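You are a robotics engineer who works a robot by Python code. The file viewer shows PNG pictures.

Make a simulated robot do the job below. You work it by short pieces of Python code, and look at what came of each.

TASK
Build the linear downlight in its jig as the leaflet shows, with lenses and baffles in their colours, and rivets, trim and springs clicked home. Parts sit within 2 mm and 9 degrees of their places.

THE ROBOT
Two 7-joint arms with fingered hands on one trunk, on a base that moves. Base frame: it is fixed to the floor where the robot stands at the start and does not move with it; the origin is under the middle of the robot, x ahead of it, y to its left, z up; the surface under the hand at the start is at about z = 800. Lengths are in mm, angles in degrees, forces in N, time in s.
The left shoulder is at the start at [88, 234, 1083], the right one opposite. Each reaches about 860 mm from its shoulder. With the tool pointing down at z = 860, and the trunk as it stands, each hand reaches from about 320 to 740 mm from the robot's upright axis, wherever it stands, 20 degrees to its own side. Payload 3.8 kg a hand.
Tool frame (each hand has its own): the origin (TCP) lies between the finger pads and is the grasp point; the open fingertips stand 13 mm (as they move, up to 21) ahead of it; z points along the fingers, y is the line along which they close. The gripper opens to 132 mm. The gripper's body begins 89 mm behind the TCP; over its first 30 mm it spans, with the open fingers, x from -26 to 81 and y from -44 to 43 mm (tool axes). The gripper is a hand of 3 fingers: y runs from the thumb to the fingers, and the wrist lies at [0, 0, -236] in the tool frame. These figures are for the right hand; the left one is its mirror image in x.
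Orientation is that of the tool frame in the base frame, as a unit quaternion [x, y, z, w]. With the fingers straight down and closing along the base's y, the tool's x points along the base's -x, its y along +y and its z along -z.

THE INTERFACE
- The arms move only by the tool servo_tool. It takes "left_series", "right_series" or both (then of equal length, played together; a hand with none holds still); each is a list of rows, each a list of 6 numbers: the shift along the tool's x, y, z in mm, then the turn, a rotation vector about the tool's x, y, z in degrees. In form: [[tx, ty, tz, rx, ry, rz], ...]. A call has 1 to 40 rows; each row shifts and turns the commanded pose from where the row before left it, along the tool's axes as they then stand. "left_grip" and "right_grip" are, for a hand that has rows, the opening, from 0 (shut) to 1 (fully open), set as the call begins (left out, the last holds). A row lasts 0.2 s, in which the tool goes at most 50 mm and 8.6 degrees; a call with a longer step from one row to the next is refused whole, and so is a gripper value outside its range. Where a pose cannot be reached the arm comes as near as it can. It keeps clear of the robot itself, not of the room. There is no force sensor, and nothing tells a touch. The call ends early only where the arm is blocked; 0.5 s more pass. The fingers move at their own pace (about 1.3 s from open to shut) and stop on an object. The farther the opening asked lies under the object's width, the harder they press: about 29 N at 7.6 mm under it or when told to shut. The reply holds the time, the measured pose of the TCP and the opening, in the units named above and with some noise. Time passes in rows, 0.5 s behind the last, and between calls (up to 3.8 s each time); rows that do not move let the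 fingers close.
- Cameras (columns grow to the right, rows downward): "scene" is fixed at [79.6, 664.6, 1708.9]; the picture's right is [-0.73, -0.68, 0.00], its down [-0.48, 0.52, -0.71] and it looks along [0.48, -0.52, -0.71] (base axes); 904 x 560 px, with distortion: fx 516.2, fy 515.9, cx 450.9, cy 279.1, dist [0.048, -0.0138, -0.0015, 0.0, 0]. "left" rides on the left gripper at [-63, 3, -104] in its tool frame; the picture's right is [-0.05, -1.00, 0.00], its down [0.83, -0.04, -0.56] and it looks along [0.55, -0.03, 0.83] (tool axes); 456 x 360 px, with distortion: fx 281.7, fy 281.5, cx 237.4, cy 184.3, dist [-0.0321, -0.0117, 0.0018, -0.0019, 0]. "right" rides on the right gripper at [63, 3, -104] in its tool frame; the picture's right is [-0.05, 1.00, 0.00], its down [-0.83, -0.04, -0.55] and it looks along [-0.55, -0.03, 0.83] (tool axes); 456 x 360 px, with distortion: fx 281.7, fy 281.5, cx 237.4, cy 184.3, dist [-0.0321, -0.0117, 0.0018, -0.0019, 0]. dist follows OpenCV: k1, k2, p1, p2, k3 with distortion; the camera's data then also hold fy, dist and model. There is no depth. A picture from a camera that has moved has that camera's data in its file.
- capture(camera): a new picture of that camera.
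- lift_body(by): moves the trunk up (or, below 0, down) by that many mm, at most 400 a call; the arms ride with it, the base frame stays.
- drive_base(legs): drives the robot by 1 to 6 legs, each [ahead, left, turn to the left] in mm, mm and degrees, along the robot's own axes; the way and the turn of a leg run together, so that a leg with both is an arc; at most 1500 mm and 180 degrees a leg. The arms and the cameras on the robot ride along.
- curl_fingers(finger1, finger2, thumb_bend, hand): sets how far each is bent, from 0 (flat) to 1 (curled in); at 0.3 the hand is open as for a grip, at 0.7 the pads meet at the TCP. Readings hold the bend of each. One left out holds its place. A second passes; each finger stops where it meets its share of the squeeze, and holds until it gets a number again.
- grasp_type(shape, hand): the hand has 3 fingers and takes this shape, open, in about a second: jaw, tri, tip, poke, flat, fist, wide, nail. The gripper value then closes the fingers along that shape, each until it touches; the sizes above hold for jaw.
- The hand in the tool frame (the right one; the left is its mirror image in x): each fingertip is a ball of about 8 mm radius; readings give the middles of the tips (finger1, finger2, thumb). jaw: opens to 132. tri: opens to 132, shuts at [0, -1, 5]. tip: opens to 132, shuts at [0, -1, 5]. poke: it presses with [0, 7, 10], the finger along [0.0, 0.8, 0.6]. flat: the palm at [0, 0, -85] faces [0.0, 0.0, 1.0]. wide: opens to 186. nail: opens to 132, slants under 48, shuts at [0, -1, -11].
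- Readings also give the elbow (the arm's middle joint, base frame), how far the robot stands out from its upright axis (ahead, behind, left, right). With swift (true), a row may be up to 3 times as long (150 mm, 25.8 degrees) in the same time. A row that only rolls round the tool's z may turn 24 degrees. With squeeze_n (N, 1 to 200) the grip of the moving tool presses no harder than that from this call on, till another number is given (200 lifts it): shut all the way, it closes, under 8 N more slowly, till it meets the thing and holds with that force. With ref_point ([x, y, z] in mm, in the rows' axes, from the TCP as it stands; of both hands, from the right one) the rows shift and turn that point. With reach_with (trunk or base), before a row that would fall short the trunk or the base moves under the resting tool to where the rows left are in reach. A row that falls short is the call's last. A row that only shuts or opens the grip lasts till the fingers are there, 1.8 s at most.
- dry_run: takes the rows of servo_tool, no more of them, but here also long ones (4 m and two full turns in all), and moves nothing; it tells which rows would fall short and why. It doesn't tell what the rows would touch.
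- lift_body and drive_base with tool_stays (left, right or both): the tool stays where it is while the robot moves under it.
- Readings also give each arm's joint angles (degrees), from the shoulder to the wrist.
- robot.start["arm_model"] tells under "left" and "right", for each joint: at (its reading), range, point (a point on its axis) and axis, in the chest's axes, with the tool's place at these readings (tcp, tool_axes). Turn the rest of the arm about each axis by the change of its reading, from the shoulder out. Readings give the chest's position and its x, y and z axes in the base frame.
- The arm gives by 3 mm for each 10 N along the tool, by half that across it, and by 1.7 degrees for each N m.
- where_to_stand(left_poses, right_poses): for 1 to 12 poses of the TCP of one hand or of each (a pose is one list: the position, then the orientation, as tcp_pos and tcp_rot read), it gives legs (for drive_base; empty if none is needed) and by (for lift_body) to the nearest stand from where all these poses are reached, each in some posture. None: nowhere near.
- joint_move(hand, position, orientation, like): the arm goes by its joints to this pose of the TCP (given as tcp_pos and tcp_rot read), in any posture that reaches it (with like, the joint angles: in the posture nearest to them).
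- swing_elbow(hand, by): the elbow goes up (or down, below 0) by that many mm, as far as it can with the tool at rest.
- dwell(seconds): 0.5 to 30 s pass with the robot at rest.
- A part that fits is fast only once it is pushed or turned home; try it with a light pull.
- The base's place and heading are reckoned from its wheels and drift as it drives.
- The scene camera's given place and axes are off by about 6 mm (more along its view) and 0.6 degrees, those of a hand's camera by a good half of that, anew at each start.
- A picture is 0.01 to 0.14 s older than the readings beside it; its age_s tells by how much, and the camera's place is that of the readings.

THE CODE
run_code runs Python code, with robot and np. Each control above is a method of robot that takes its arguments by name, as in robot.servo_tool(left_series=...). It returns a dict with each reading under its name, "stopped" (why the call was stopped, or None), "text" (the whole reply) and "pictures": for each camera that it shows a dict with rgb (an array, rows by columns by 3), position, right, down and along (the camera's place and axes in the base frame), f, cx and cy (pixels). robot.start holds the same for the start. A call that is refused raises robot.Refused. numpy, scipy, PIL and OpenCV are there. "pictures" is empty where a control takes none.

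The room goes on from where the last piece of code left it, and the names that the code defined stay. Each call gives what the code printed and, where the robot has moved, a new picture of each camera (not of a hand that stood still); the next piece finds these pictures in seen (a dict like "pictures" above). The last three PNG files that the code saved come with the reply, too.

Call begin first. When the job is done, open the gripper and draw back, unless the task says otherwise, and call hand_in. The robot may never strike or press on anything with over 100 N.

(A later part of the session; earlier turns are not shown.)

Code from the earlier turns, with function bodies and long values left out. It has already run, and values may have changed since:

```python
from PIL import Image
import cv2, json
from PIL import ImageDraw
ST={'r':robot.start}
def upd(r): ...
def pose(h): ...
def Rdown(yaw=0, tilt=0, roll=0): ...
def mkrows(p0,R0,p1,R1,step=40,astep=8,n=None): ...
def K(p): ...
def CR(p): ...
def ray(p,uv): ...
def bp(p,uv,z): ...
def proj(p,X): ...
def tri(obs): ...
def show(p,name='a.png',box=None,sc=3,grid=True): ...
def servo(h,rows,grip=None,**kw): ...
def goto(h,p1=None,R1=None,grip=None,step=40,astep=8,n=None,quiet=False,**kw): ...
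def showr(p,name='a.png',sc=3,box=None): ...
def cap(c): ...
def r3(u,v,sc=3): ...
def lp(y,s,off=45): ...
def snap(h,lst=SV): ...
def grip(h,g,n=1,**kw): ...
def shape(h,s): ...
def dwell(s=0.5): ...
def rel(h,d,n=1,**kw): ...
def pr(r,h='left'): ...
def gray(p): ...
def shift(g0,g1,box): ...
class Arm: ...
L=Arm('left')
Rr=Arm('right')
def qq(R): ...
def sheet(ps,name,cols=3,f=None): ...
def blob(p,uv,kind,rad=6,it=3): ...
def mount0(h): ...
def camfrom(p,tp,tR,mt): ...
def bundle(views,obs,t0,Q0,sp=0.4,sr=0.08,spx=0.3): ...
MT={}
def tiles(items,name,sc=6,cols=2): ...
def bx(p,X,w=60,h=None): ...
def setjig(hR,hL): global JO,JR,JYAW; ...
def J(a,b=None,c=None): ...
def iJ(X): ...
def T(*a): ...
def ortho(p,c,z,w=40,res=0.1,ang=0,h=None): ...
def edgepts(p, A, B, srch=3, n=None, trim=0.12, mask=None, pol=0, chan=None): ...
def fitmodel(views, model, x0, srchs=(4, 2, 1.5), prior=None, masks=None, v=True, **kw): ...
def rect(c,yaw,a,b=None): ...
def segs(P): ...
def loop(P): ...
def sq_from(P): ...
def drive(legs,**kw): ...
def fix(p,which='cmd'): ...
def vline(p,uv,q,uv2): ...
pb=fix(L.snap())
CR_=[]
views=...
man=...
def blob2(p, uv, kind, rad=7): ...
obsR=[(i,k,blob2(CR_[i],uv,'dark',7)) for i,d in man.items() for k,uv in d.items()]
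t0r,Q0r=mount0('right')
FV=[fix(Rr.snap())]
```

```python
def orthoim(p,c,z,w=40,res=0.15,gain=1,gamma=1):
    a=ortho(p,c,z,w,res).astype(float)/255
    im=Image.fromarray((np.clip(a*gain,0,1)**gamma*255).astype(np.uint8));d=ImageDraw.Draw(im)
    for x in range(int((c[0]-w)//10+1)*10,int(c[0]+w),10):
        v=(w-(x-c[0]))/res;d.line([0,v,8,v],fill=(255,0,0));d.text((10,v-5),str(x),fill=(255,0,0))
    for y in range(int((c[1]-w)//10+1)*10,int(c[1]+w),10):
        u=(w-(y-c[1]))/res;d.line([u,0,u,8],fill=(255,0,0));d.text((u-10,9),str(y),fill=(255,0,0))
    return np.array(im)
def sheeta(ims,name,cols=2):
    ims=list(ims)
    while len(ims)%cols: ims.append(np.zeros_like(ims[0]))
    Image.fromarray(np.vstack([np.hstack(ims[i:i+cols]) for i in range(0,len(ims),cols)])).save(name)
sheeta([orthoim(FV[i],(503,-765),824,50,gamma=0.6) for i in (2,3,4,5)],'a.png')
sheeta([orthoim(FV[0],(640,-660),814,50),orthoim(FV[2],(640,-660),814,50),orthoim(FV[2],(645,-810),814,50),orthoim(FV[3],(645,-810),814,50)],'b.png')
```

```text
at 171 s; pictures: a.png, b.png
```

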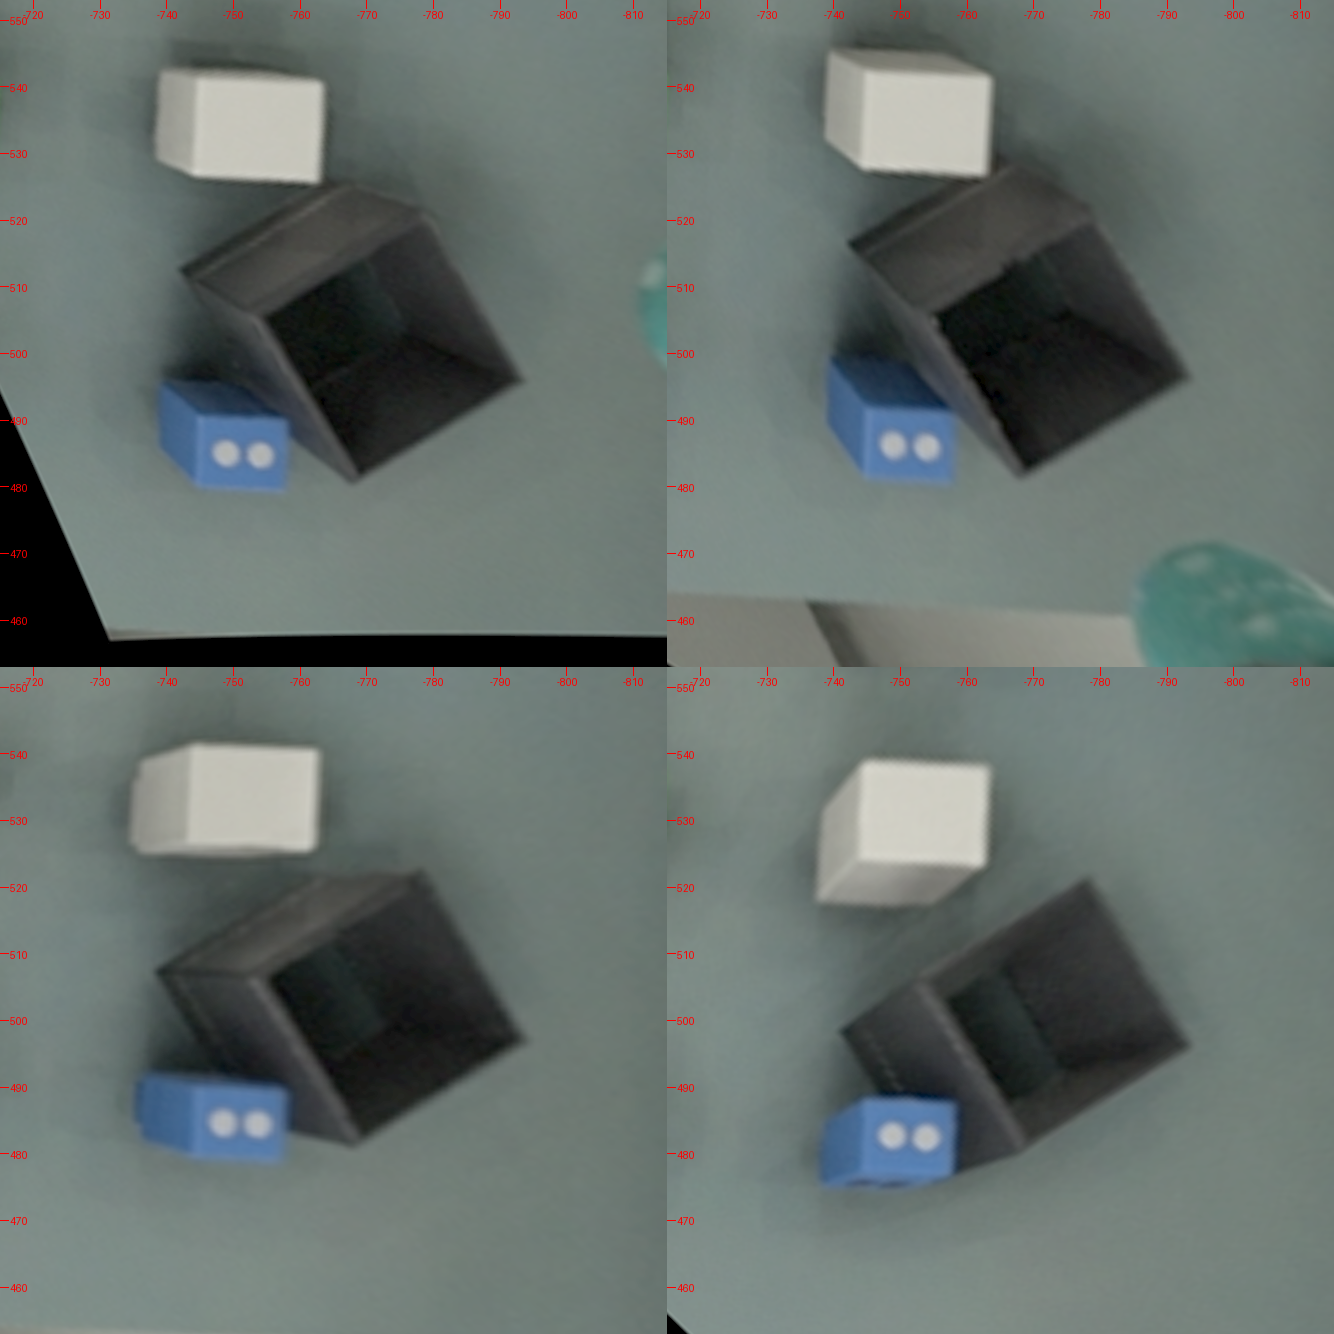

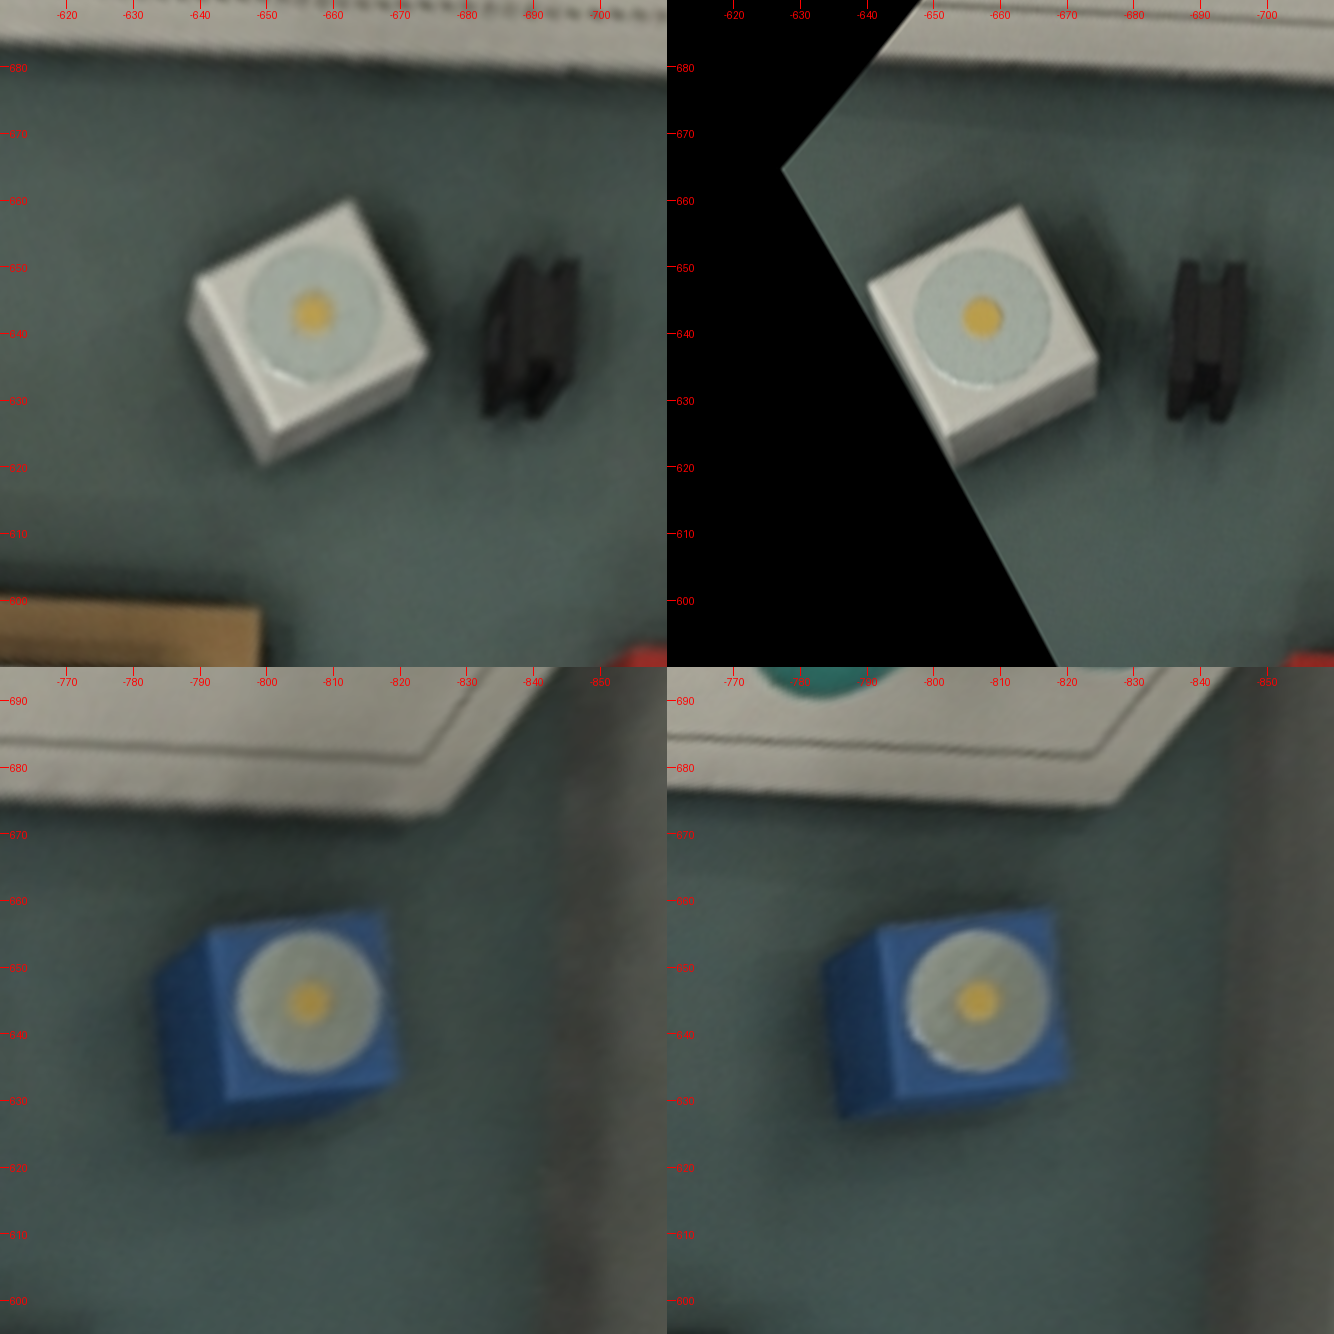

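```python
xW=fitmodel([FV[i] for i in(0,1,2)],lambda x,p:segs(rect(x[:3],x[3],26.1)),[642.3,-657.2,814,26])
xB=fitmodel([FV[i] for i in(0,2,3,5)],lambda x,p:segs(rect(x[:3],x[3],26.1)),[644.5,-806.2,814,6])
xK=fitmodel([FV[i] for i in(2,3,4,5)],lambda x,p:segs(rect(x[:3],x[3],30.2)),[501.4,-773.2,824,31],srchs=(2,1.5))
print(tri([(FV[i],proj(FV[i],X)) for i,X in ((2,[484.5,-754.1,824]),(3,[486,-754,824]),(4,[484.4,-753.6,824]),(5,[482.4,-753.8,824]))]))
print(tri([(FV[i],proj(FV[i],X)) for i,X in ((2,[525.6,-763.3,824]),(3,[526.6,-763.3,824]),(4,[525.2,-762.8,824]),(5,[523,-763,824]))]))
Rr.go([560,-620,960],Rdown(-20));Rr.go([620,-350,1000],Rdown(30));Rr.go([620,-230,1000],Rdown(90))
print(L.dry([620,-80,1010],Rdown(90,50)))
```

```text
fit [ 642.34 -657.14  813.13   27.31] n 195 med|r| 0.21
fit [ 644.81 -806.41  812.91    6.1 ] n 160 med|r| 0.27
fit [ 501.14 -773.1   823.59   31.16] n 224 med|r| 0.3
(array([ 483.38, -756.02,  820.35]), [array([1. , 0.4]), array([-0.4,  0.2]), array([-0.6, -0.2]), array([0.1, 0.3])])
(array([ 525.12, -765.6 ,  820.14]), [array([0.5, 0.2]), array([-0.1,  0. ]), array([-0.6, -0.2]), array([0.1, 0.3])])
r cmd [ 559.97 -619.97  960.03] meas-cmd [-0.47  0.47  0.37] rot [-0.02 -0.11  0.19] gap 131.7 t 172.5
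r cmd [ 619.97 -350.01  999.98] meas-cmd [-0.57 -0.49 -0.18] rot [-0.28  0.16  0.12] gap 131.7 t 174.4
r cmd [ 619.94 -229.98  999.99] meas-cmd [-0.84  0.28  0.21] rot [-0.24  0.24  0.15] gap 131.7 t 176.5
every row is in reach
at 177 s; pictures: scene, right
```

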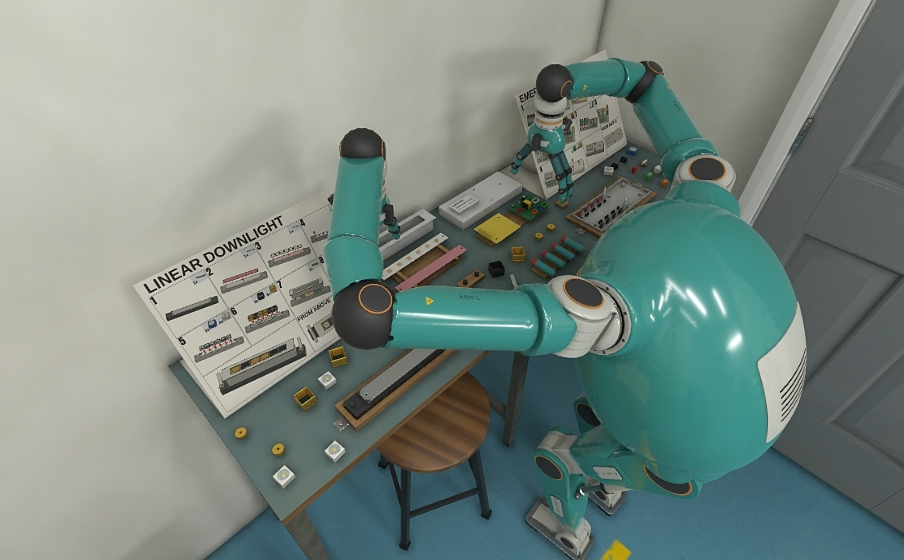

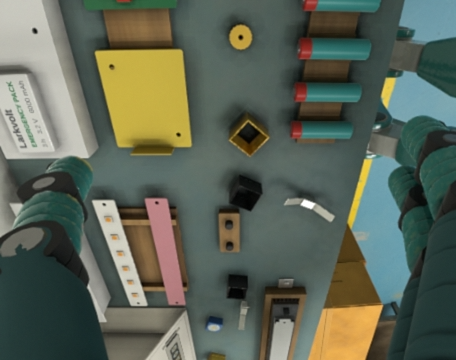

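```python
L.go([620,60,1010],Rdown(90,20));L.go([620,-120,985],Rdown(90,52))
def profile(p,A,xpl=0,w=80,z0=-120,z1=30,res=0.35):
    ys=np.arange(-w,w,res);zs=np.arange(z0,z1,res);Y,Zz=np.meshgrid(ys,zs)
    X=A.p+A.R.apply(np.c_[np.full(Y.size,xpl),Y.ravel(),Zz.ravel()])
    uv=proj(p,X).astype(np.float32).reshape(Y.shape+(2,))
    im=Image.fromarray(cv2.remap(p['rgb'],uv[...,0],uv[...,1],cv2.INTER_CUBIC));d=ImageDraw.Draw(im)
    for y in range(-w,w,10):
        u=(y+w)/res
        if y%20==0:d.text((u-6,9),str(y),fill=(255,0,0))
        for z in range(z0,z1,10): v=(z-z0)/res;d.ellipse([u-1,v-1,u+1,v+1],fill=(255,0,0))
    for z in range(z0,z1,20):d.text((2,(z-z0)/res-5),str(z),fill=(255,0,0))
    return np.array(im)
PI=[]
for s in('jaw','nail'):
    shape('right',s)
    for g in (42,26,8):
        Rr.grip(g);p=fix(L.snap());PI.append(profile(p,Rr,-6))
shape('right','jaw')
sheeta(PI,'a.png',3)
```

```text
l cmd [ 620.33   58.77 1011.33] meas-cmd [ 0.27 -1.17  0.87] rot [ 0.09  0.03 -0.14] gap 131.5 t 179.0
l cmd [ 619.04 -120.15  984.74] meas-cmd [-0.74 -0.45 -0.44] rot [-0.12 -0.   -0.05] gap 131.5 t 180.5
gap 41.0 [[12.7, 27.7, 4.9], [-11.8, 28.3, 4.9], [0.7, -28.7, 3.7]]
gap 24.8 [[12.6, 16.0, 4.3], [-12.9, 17.6, 3.1], [0.4, -17.9, 1.8]]
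gap 7.9 [[11.6, 12.1, 4.8], [-11.8, 12.2, 5.0], [-0.2, -12.9, 4.2]]
gap 40.0 [[12.1, 28.1, -10.1], [-11.8, 28.1, -9.8], [-0.6, -32.2, -11.2]]
gap 24.4 [[11.6, 20.1, -12.0], [-12.2, 19.7, -12.1], [-0.6, -21.7, -13.4]]
gap 7.5 [[12.0, 9.5, -11.7], [-12.8, 10.4, -11.9], [-0.1, -11.8, -12.4]]
at 196 s; pictures: scene, left, a.png
```

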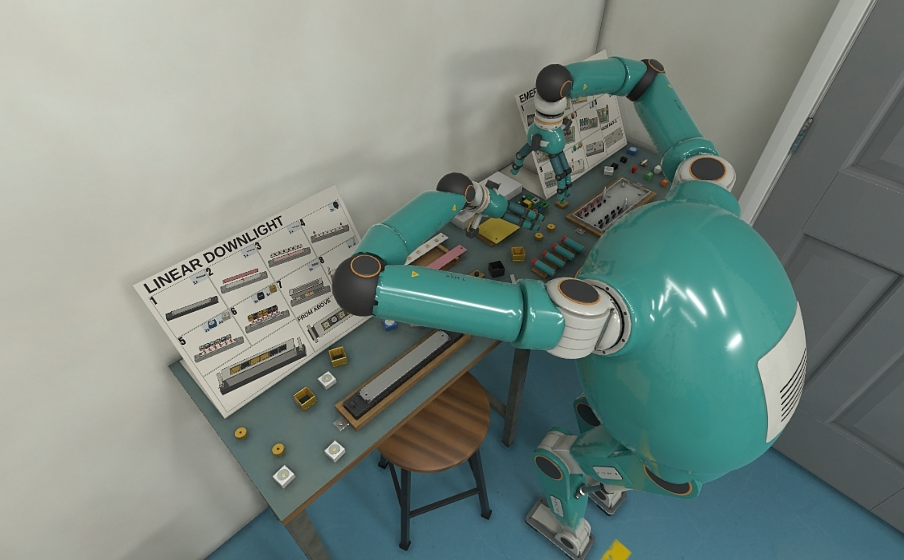

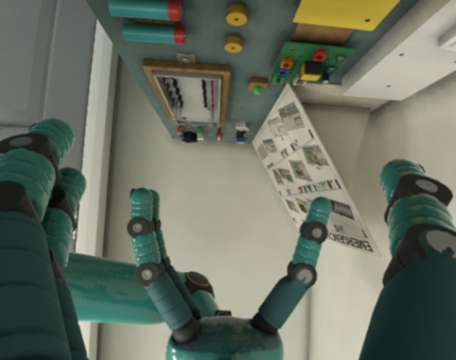

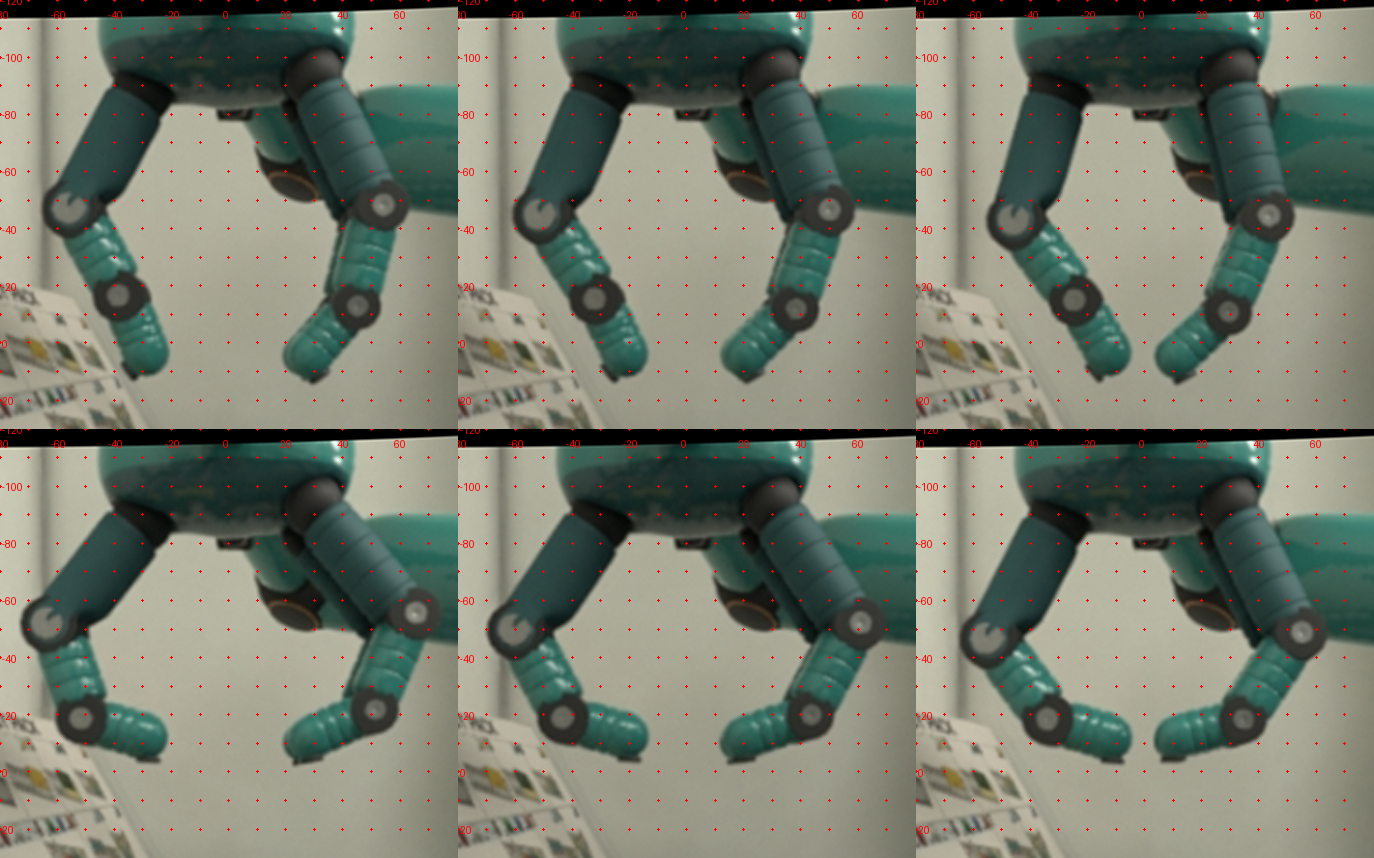

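```python
L.go([600,150,1000],Rdown(90,0))
tiles([(FV[i],bx(FV[i],[690,-815,820],45)) for i in (0,2,3,5)],'a.png',7)
```

```text
l cmd [600.3  150.25 999.9 ] meas-cmd [0.9  0.75 0.  ] rot [-0.27  0.01  0.16] gap 131.5 t 198.1
at 198 s; pictures: scene, left, a.png
```

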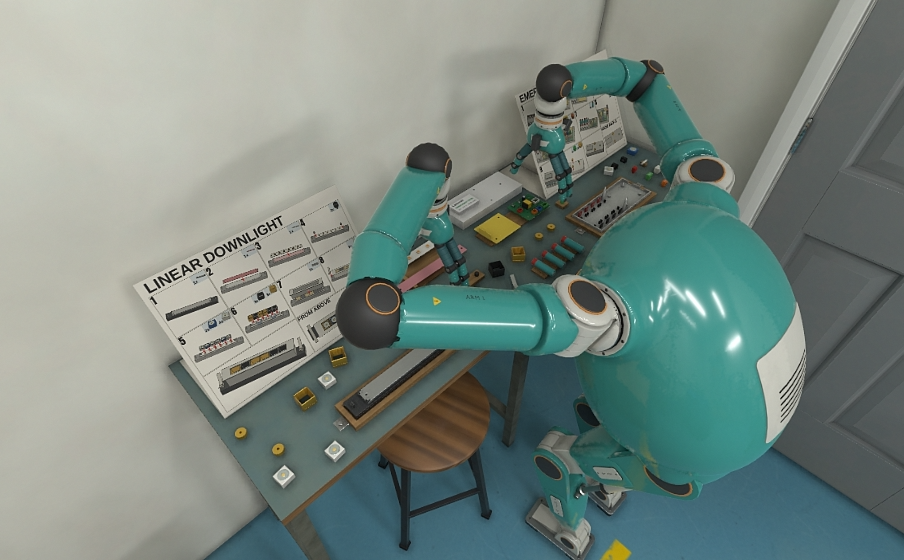

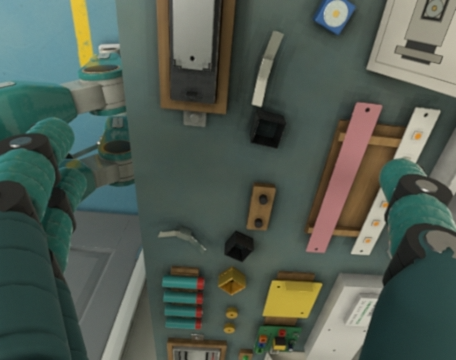

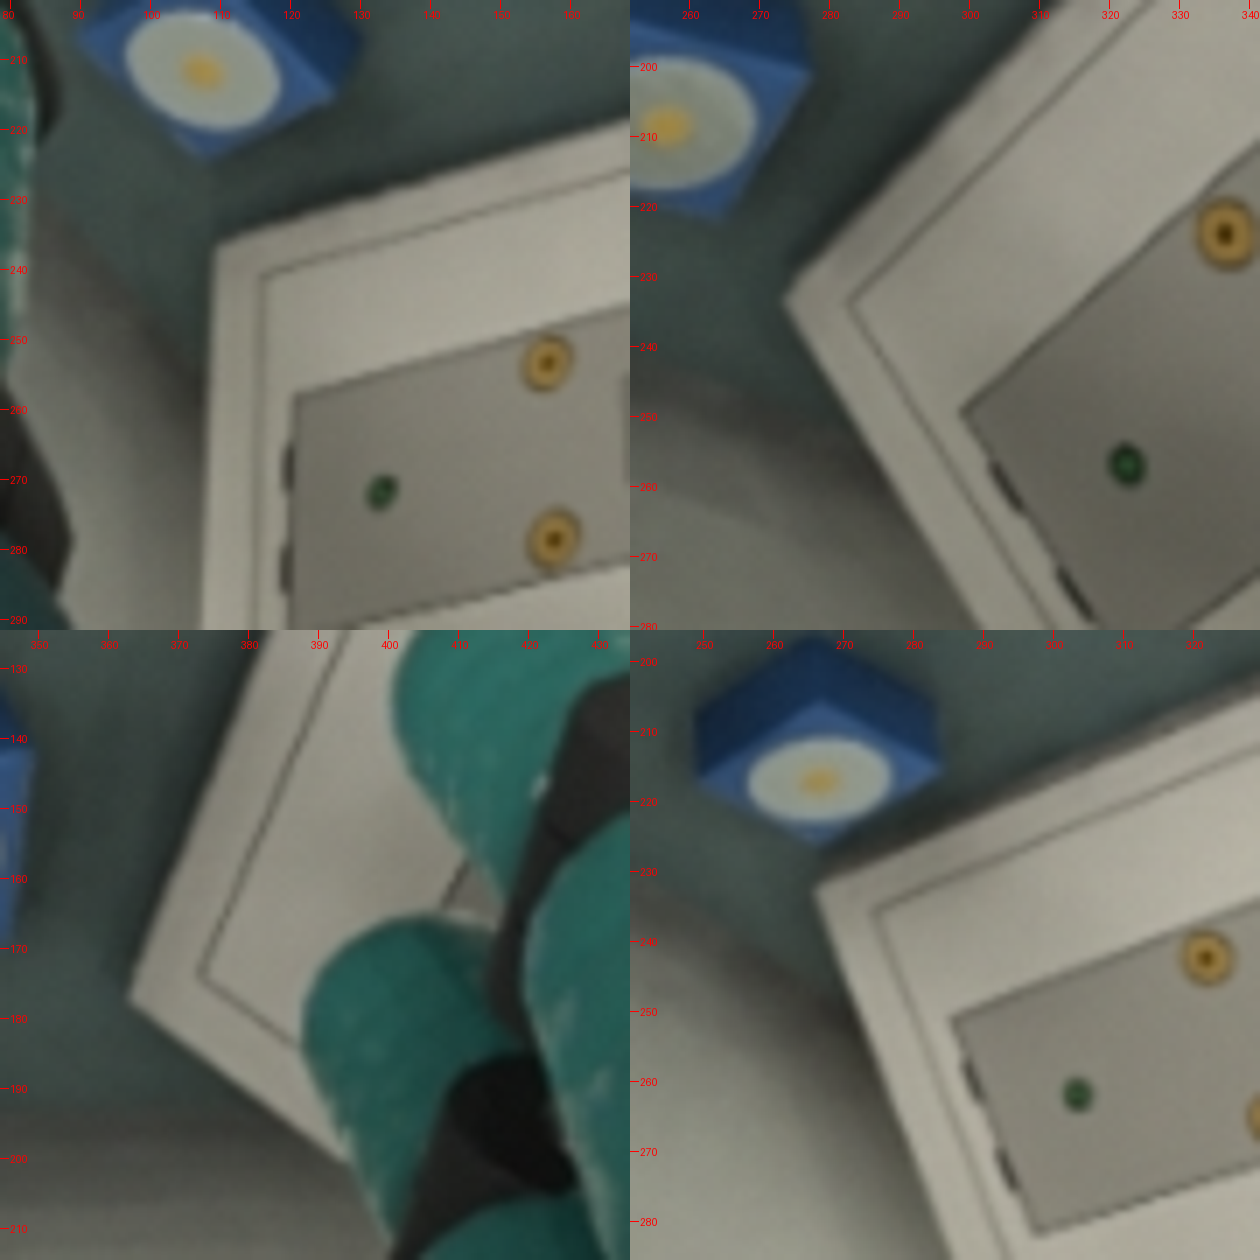

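```python
a=tri([(FV[0],(109,236.7)),(FV[2],(273.2,233.3)),(FV[3],(362.7,177.3)),(FV[5],(265.7,232.7))]);print(a)
b=tri([(FV[0],(133,272)),(FV[2],(322.4,257)),(FV[5],(303.3,262))]);print(b)
c=tri([(FV[0],(156.7,253.5)),(FV[2],(336.5,224)),(FV[5],(321.7,242.5))]);print(c)
# plane with the bench's heading
e=np.array([np.cos(np.radians(-2.67)),np.sin(np.radians(-2.67)),0])
sl=((b[0]-a[0])@e)/(b[0][2]-a[0][2]);print('slope',sl,((c[0]-a[0])@e)/(c[0][2]-a[0][2]))
nl=e-np.array([0,0,sl]);nl/=np.linalg.norm(nl);pl0=a[0]
def handballs(g):
    h=g/2
    f=[(h+8,5,8.5),(h+24,-12,8.5),(54-(42-g)*0.3,-47,9.5)]
    t=[(-h-8,4,8.5),(-h-18,-16,9),(-55+(42-g)*0.3,-46,10)]
    return [([x,y,z],r) for y,z,r in f for x in(-12,12)]+[([0,y,z],r) for y,z,r in t]
def clear(p,R,g): return np.round([-(np.array(p)+R.apply(c)-pl0)@nl-r for c,r in handballs(g)],1)
for roll in (0,5,-5):
    print(roll,Rdown(-84,0,roll).apply([0,0,1]),clear([644.8,-806.4,814.5],Rdown(-84,0,roll),34))
print(clear([642.3,-657.1,814.5],Rdown(117.3),36),clear([642.3,-657.1,814.5],Rdown(-62.7),36))
```

```text
(array([ 678.39, -833.52,  806.45]), [array([-0.1, -0.2]), array([0.2, 0.2]), array([ 0. , -0.4]), array([-0.2,  0.3])])
(array([ 703.12, -804.78,  844.32]), [array([ 0. , -0.4]), array([0.4, 0.1]), array([-0.2,  0.2])])
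(array([ 698.47, -776.96,  833.42]), [array([-0. , -0.3]), array([0.4, 0.1]), array([-0.2,  0.1])])
slope 0.6168771003365563 0.6457959205292954
0 [ 0.  0. -1.] [ 0.2  3.2 -4.4 -1.3  4.1  7.2 44.3 62.7 92.3]
5 [-0.09 -0.01 -1.  ] [-0.5  2.6 -7.  -3.9 -1.7  1.4 45.7 63.  91. ]
-5 [ 0.09  0.01 -1.  ] [ 1.   4.1 -1.5  1.6 10.  13.  42.8 62.1 93. ]
[ 55.1  44.8  75.8  65.6 100.7  90.5  12.1  14.8  16.8] [ 6.5 16.7  3.6 13.8 13.5 23.7 50.5 67.8 95.3]
at 198 s; pictures: none, as the robot has not moved
```

```python
tiles([(FV[3],(0,0,150,200)),(FV[4],(0,0,150,200))],'a.png',5)
print(vline(FV[3],(20,103),FV[4],(70,120)),vline(pb,(225.5,160),FV[4],(70,120)),vline(pb,(225.5,160),FV[3],(20,103)))
print(bp(FV[4],[(175,213),(400,219)],800.1),bp(FV[3],[(100,194),(380,199)],800.1))
```

```text
[ 242.03 -854.13] [ 268.88 -833.14] [ 265.56 -841.62]
[[ 441.35 -847.09  800.1 ]
 [ 664.51 -869.85  800.1 ]] [[ 449.5  -847.18  800.1 ]
 [ 705.44 -868.54  800.1 ]]
at 198 s; pictures: a.png
```

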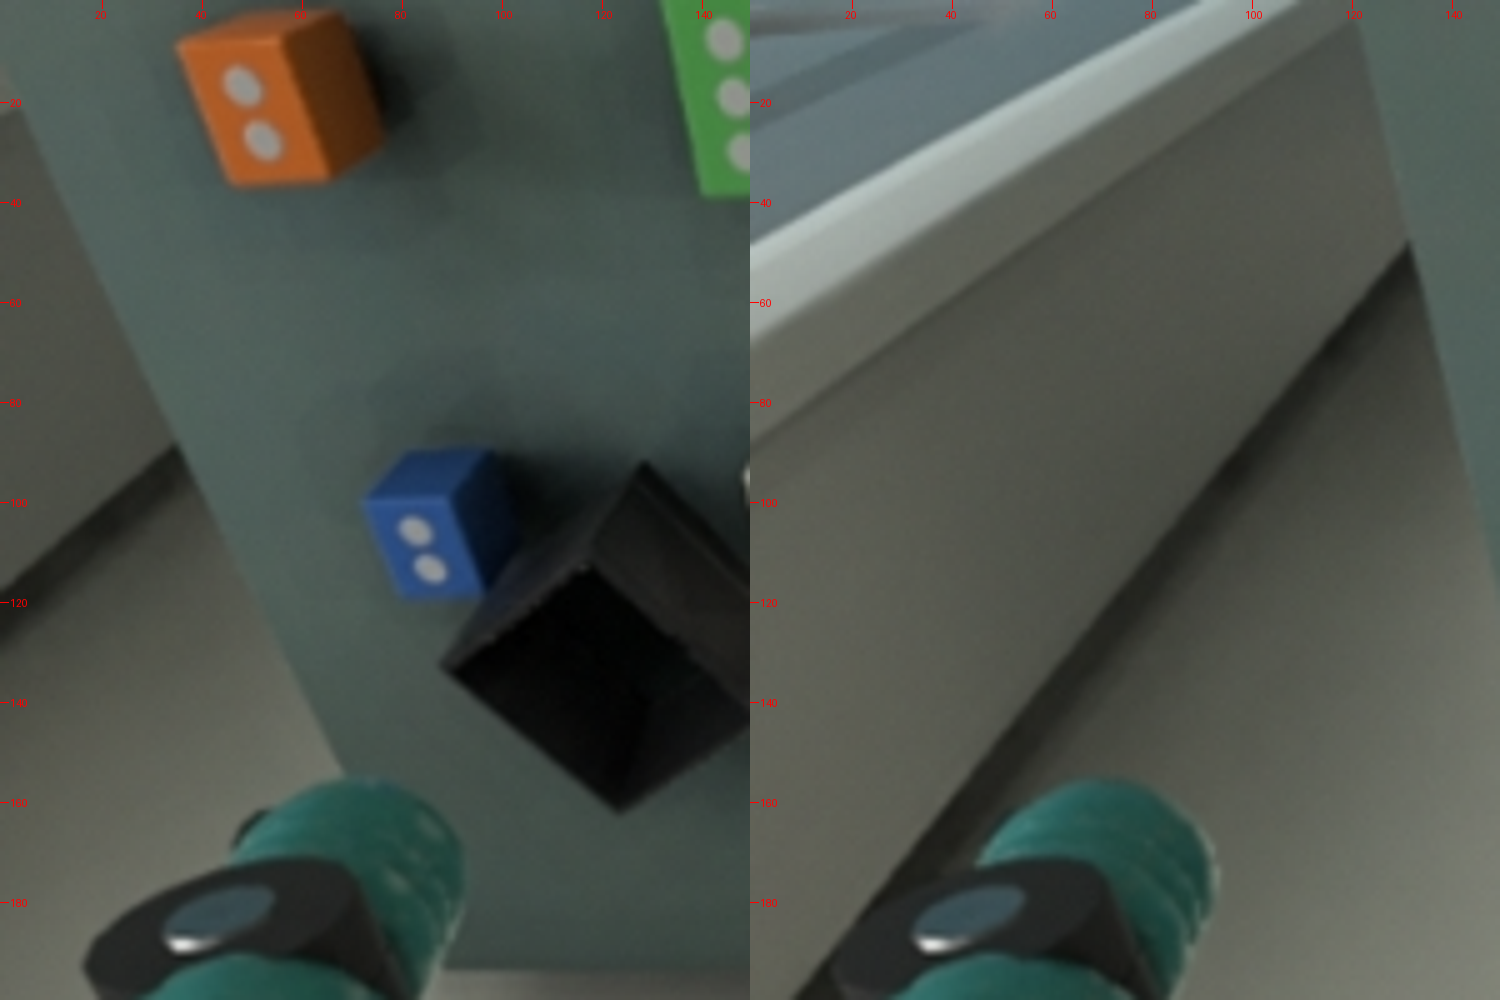

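```python
def lensfit(ps,x0,size=26.1,fixz=True,**kw):
    x0=np.array(x0,float)
    return fitmodel(ps,lambda x,p:segs(rect(x[:3],x[3],size)),x0,prior=[5,5,0.01 if fixz else 3,10],masks=[fmask(p) for p in ps],**kw)
def fmask(p):
    # pixels of the teal fingers (and their dark joints) from colour
    hsv=cv2.cvtColor(p['rgb'],cv2.COLOR_RGB2HSV)
    m=(hsv[...,0]>72)&(hsv[...,0]<98)&(hsv[...,1]>85)
    return cv2.dilate(m.astype(np.uint8),np.ones((7,7),np.uint8))>0
Rr.grip(34)
Rr.go([600,-450,940],Rdown(0));Rr.go([625,-640,900],Rdown(-62.7))
Rr.go([638,-657,850],Rdown(-62.7))
p=fix(Rr.snap());xW=lensfit([p],xW)
tiles([(p,bx(p,xW[:3],100),[loop(rect(xW[:3],xW[3],26.1))])],'a.png',4);print(ST['r']['right_elbow'],ST['r']['right_joint angles'],p['tips'])
```

```text
gap 32.5 [[11.7, 23.1, 4.2], [-12.1, 23.1, 4.8], [-0.1, -24.7, 4.2]]
r cmd [ 599.93 -449.99  940.  ] meas-cmd [-1.63  0.19 -0.1 ] rot [ 0.   -0.11  0.11] gap 34.9 t 203.4
r cmd [ 624.88 -639.97  900.  ] meas-cmd [-1.58  0.97 -0.1 ] rot [-0.19  0.11 -0.22] gap 34.9 t 205.5
r cmd [ 637.91 -656.98  850.09] meas-cmd [-1.41  0.98  1.21] rot [-0.34  0.08  0.03] gap 34.9 t 206.5
fit [ 644.05 -656.93  812.58   27.1 ] n 96 med|r| 0.04
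[351.7, -632.3, 1165.5] [82.5, 111.8, -72.5, 92.5, -72.5, 73.4, 153.9] [[11.9, 25.0, 4.8], [-12.0, 24.8, 4.8], [0.4, -25.7, 3.8]]
at 207 s; pictures: scene, right, a.png
```

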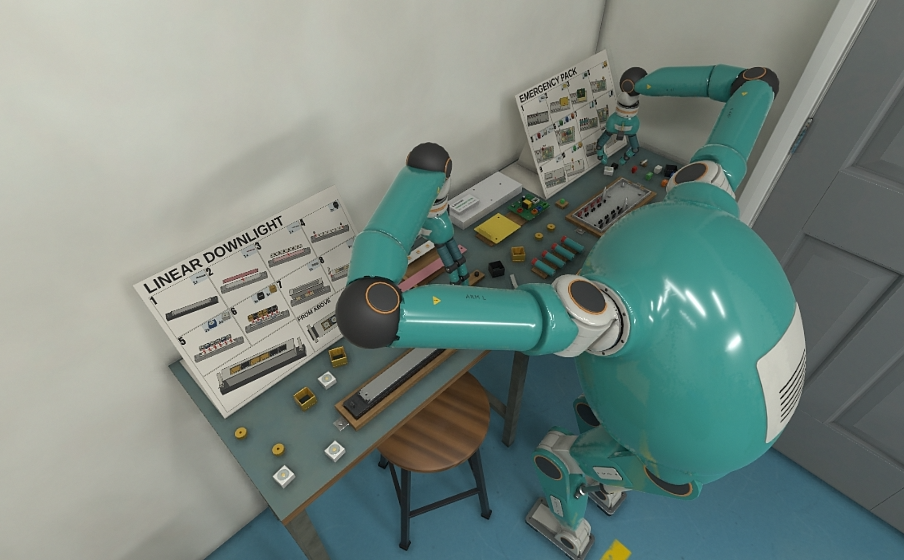

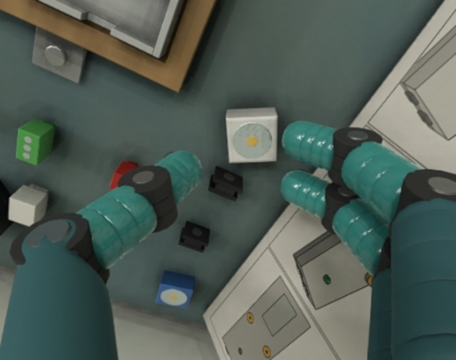

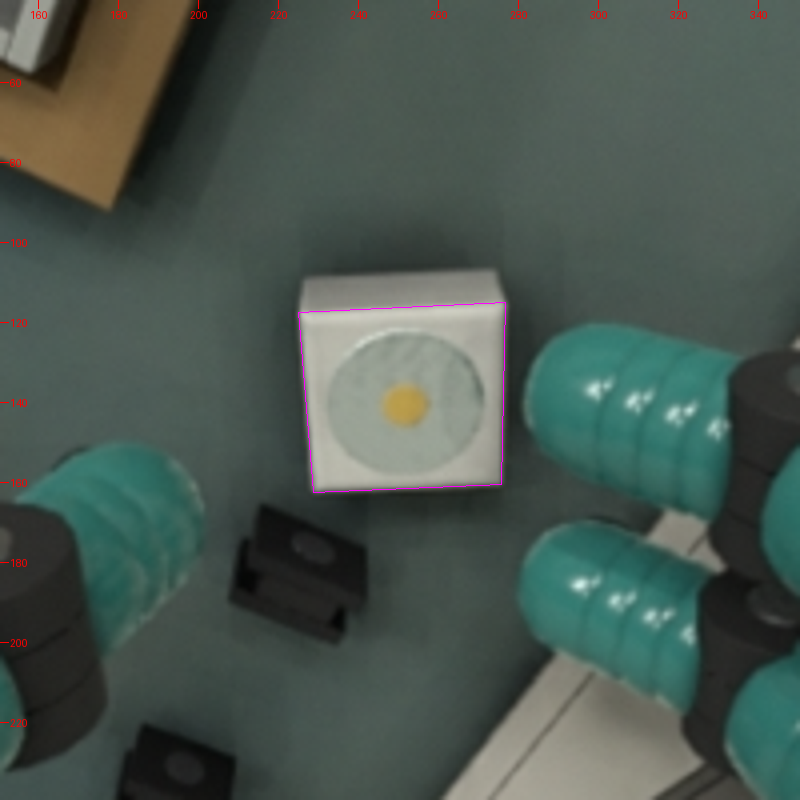

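```python
def lensfit(ps,x0,size=26.1,**kw):
    x0=np.array(x0,float)
    x=fitmodel(ps,lambda x,p:segs(rect([x[0],x[1],x0[2]],x[2],size)),x0[[0,1,3]],masks=[fmask(p) for p in ps],**kw)
    return np.array([x[0],x[1],x0[2],x[2]])
xW[2]=813;xW=lensfit([p],xW)
R=Rdown(xW[3]-90,0,-2.5);tg=np.array([xW[0],xW[1],815.2])-R.apply([0,0.6,0]);print(clear(tg,R,35))
Rr.go(tg+[0,0,20],R);Rr.go(tg,R,step=7);p1=fix(Rr.snap())
Rr.grip(0,n=3,squeeze_n=7);p2=fix(Rr.snap())
Rr.by([0,0,10],step=5);Rr.by([-10,0,40],step=15);p3=fix(Rr.snap());print(p3['tips'])
tiles([(q,(130,90,340,260)) for q in(p1,p2,p3)],'a.png',3,3)
```

```text
fit [ 643.96 -656.77   27.11] n 92 med|r| 0.11
[ 6.7 16.9  4.7 14.9 15.8 25.9 48.8 66.6 94.7]
r cmd [ 643.37 -657.05  835.2 ] meas-cmd [-1.07  0.25  0.3 ] rot [-0.23  0.18  0.22] gap 34.9 t 207.6
r cmd [ 643.39 -657.07  815.19] meas-cmd [-0.69 -0.33  0.11] rot [-0.23  0.18  0.21] gap 34.9 t 208.6
gap 24.3 [[11.8, 18.9, 4.4], [-12.6, 18.7, 4.3], [-0.1, -20.4, 3.6]]
r cmd [ 643.35 -657.06  825.19] meas-cmd [-0.85  0.26 -0.09] rot [-0.23  0.17  0.21] gap 24.0 t 211.7
r cmd [ 633.33 -657.04  865.21] meas-cmd [-0.63  0.64  0.09] rot [-0.28  0.07  0.21] gap 24.0 t 212.7
[[11.8, 18.9, 4.4], [-12.6, 18.7, 4.3], [-0.1, -20.4, 3.6]]
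at 213 s; pictures: scene, right, a.png
```

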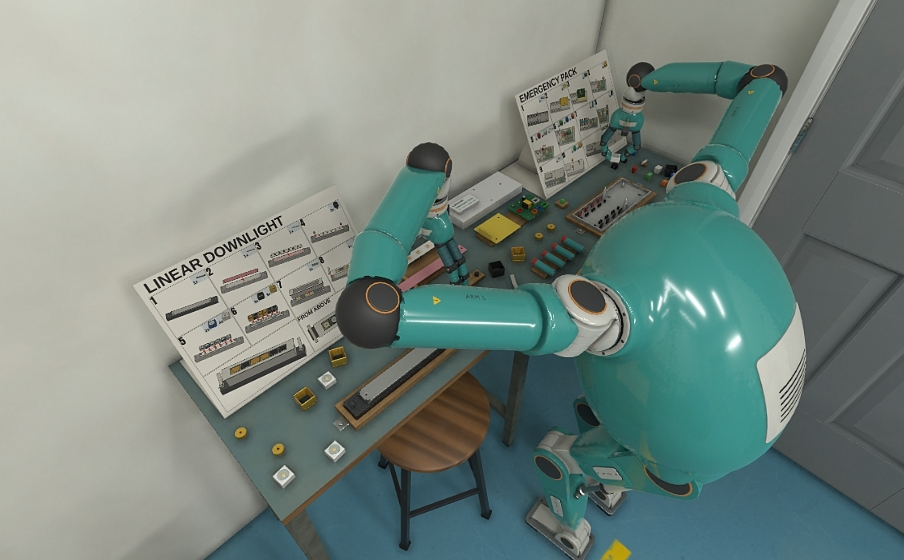

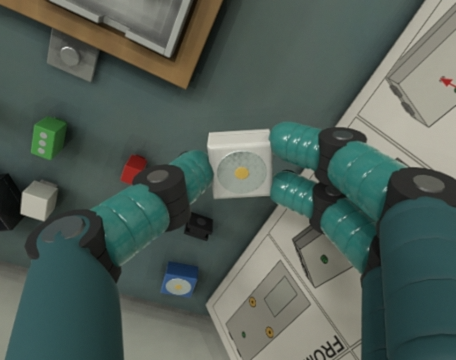

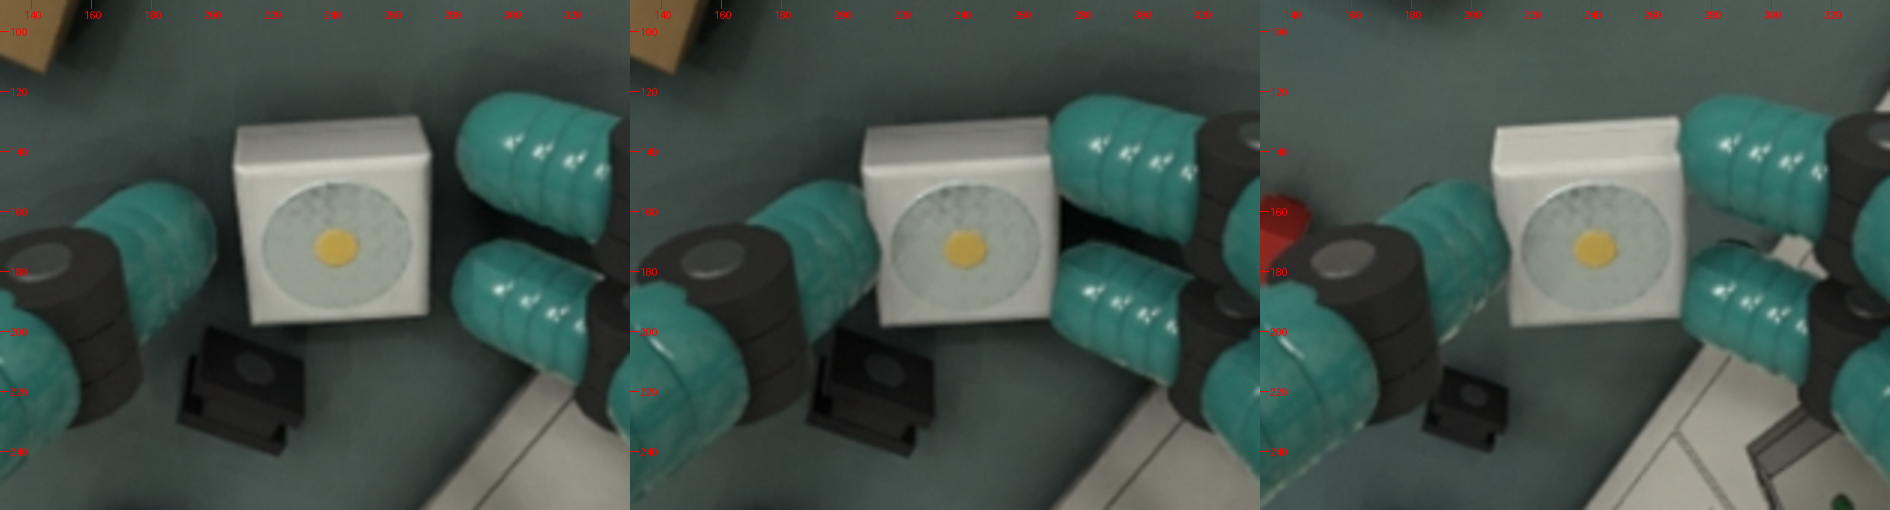

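```python
L.go([600,400,1000],Rdown(90,0))
Rr.go([600,-560,930],Rdown(-30,0,-2.5));Rr.go([610,-250,930],Rdown(45,0,-2.5))
Rs=Rdown(87.3,0,-2.5)
print(Rr.dry([522,60,860],Rs),Rr.dry([522,60,815],Rs))
Rr.go([560,-60,900],Rs);print(ST['r']['right_elbow'],ST['r']['right_joint angles'])
```

```text
l cmd [600.14 400.24 999.67] meas-cmd [0.36 0.96 0.03] rot [-0.35 -0.06  0.17] gap 131.5 t 215.1
r cmd [ 600.02 -559.98  930.01] meas-cmd [ 0.28  0.68 -0.11] rot [-0.49 -0.03  0.3 ] gap 24.0 t 216.6
r cmd [ 609.98 -249.97  929.94] meas-cmd [-0.28  0.87 -0.94] rot [-0.14  0.02  0.03] gap 24.0 t 219.1
every row is in reach every row is in reach
r cmd [560.05 -59.94 899.85] meas-cmd [ 0.65  1.84 -1.25] rot [-0.29 -0.13  0.2 ] gap 24.0 t 220.7
[626.9, -344.3, 1091.2] [114.3, 34.6, -65.3, 116.0, -82.4, 97.1, 109.4]
at 221 s; pictures: scene, right, left
```

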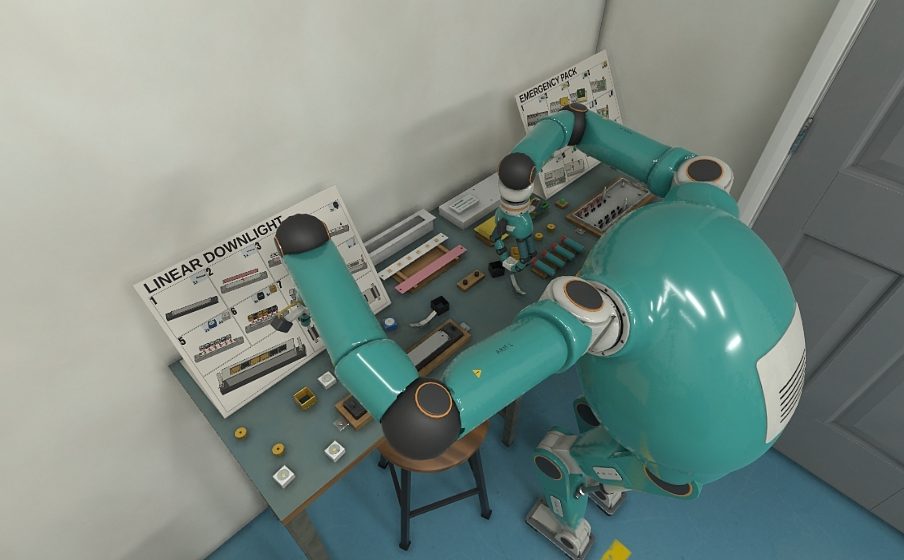

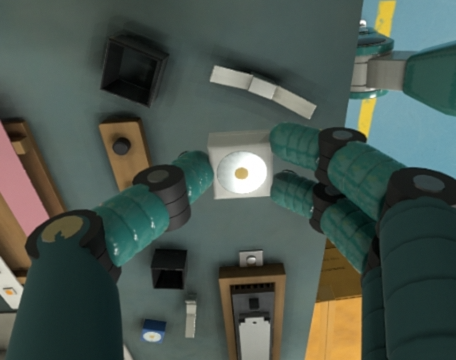

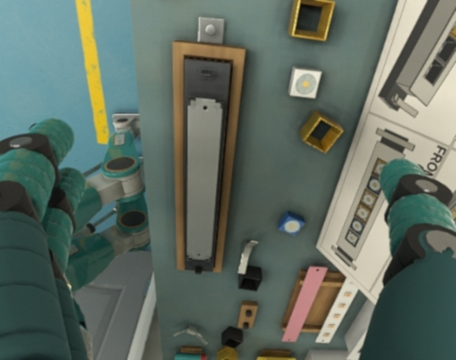

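```python
Rr.go([522,60,850],Rs);Rr.go([522,60,822],Rs,step=14);Rr.go([522,60,815.0],Rs,step=3.5);dwell(.5)
Rr.grip(36,n=3);p1=fix(Rr.snap());Rr.by([0,0,15],step=8);Rr.by([0,0,50]);p2=fix(Rr.snap())
print(lensfit([p2],[522,60,813,-2.7]))
Rr.go([600,-250,930],Rdown(45));Rr.go([590,-560,930],Rdown(6));Rr.grip(32,n=2)
Rr.go([635,-770,880],Rdown(6));print(ST['r']['right_elbow'],ST['r']['right_joint angles'])
p=fix(Rr.snap());xB[2]=813;xB=lensfit([p],xB)
tiles([(p1,(130,90,340,260)),(p2,(130,20,340,190)),(p,bx(p,xB[:3],85),[loop(rect(xB[:3],xB[3],26.1))])],'a.png',3,3)
```

```text
r cmd [521.95  59.99 849.87] meas-cmd [-0.55  0.41 -0.67] rot [-0.37 -0.06 -0.05] gap 23.9 t 221.9
r cmd [521.99  59.96 821.81] meas-cmd [-0.09 -0.46 -1.51] rot [-0.13 -0.14  0.03] gap 23.9 t 222.6
r cmd [522.09  60.02 815.02] meas-cmd [0.91 0.08 0.48] rot [-0.15 -0.14  0.03] gap 23.9 t 223.3
gap 37.4 [[12.1, 25.7, 4.0], [-11.6, 25.4, 4.4], [-0.2, -28.2, 4.7]]
r cmd [522.11  60.   830.03] meas-cmd [ 0.29 -0.7   0.27] rot [-0.06 -0.06  0.03] gap 34.7 t 227.0
r cmd [522.12  59.98 880.06] meas-cmd [ 0.28 -0.78  0.54] rot [-0.23 -0.06  0.04] gap 34.7 t 227.9
fit [521.88  60.74  -2.45] n 82 med|r| 0.05
[521.88  60.74 813.    -2.45]
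r cmd [ 599.98 -250.02  929.97] meas-cmd [-0.68 -0.68 -0.97] rot [-0.04  0.1   0.03] gap 34.7 t 230.6
r cmd [ 589.99 -559.97  929.98] meas-cmd [-0.49  0.67 -0.38] rot [-0.12  0.11 -0.15] gap 34.7 t 232.7
gap 32.1 [[11.8, 24.1, 5.4], [-11.8, 22.9, 5.3], [0.0, -25.1, 4.6]]
r cmd [ 635.   -769.97  879.9 ] meas-cmd [-0.2   0.47 -1.  ] rot [ 0.11 -0.11 -0.04] gap 32.1 t 235.3
[370.9, -632.5, 1146.2] [77.3, 106.9, -66.3, 63.4, -68.7, 82.4, 61.8]
fit [ 646.29 -805.92    6.31] n 64 med|r| 0.07
at 236 s; pictures: scene, right, a.png
```

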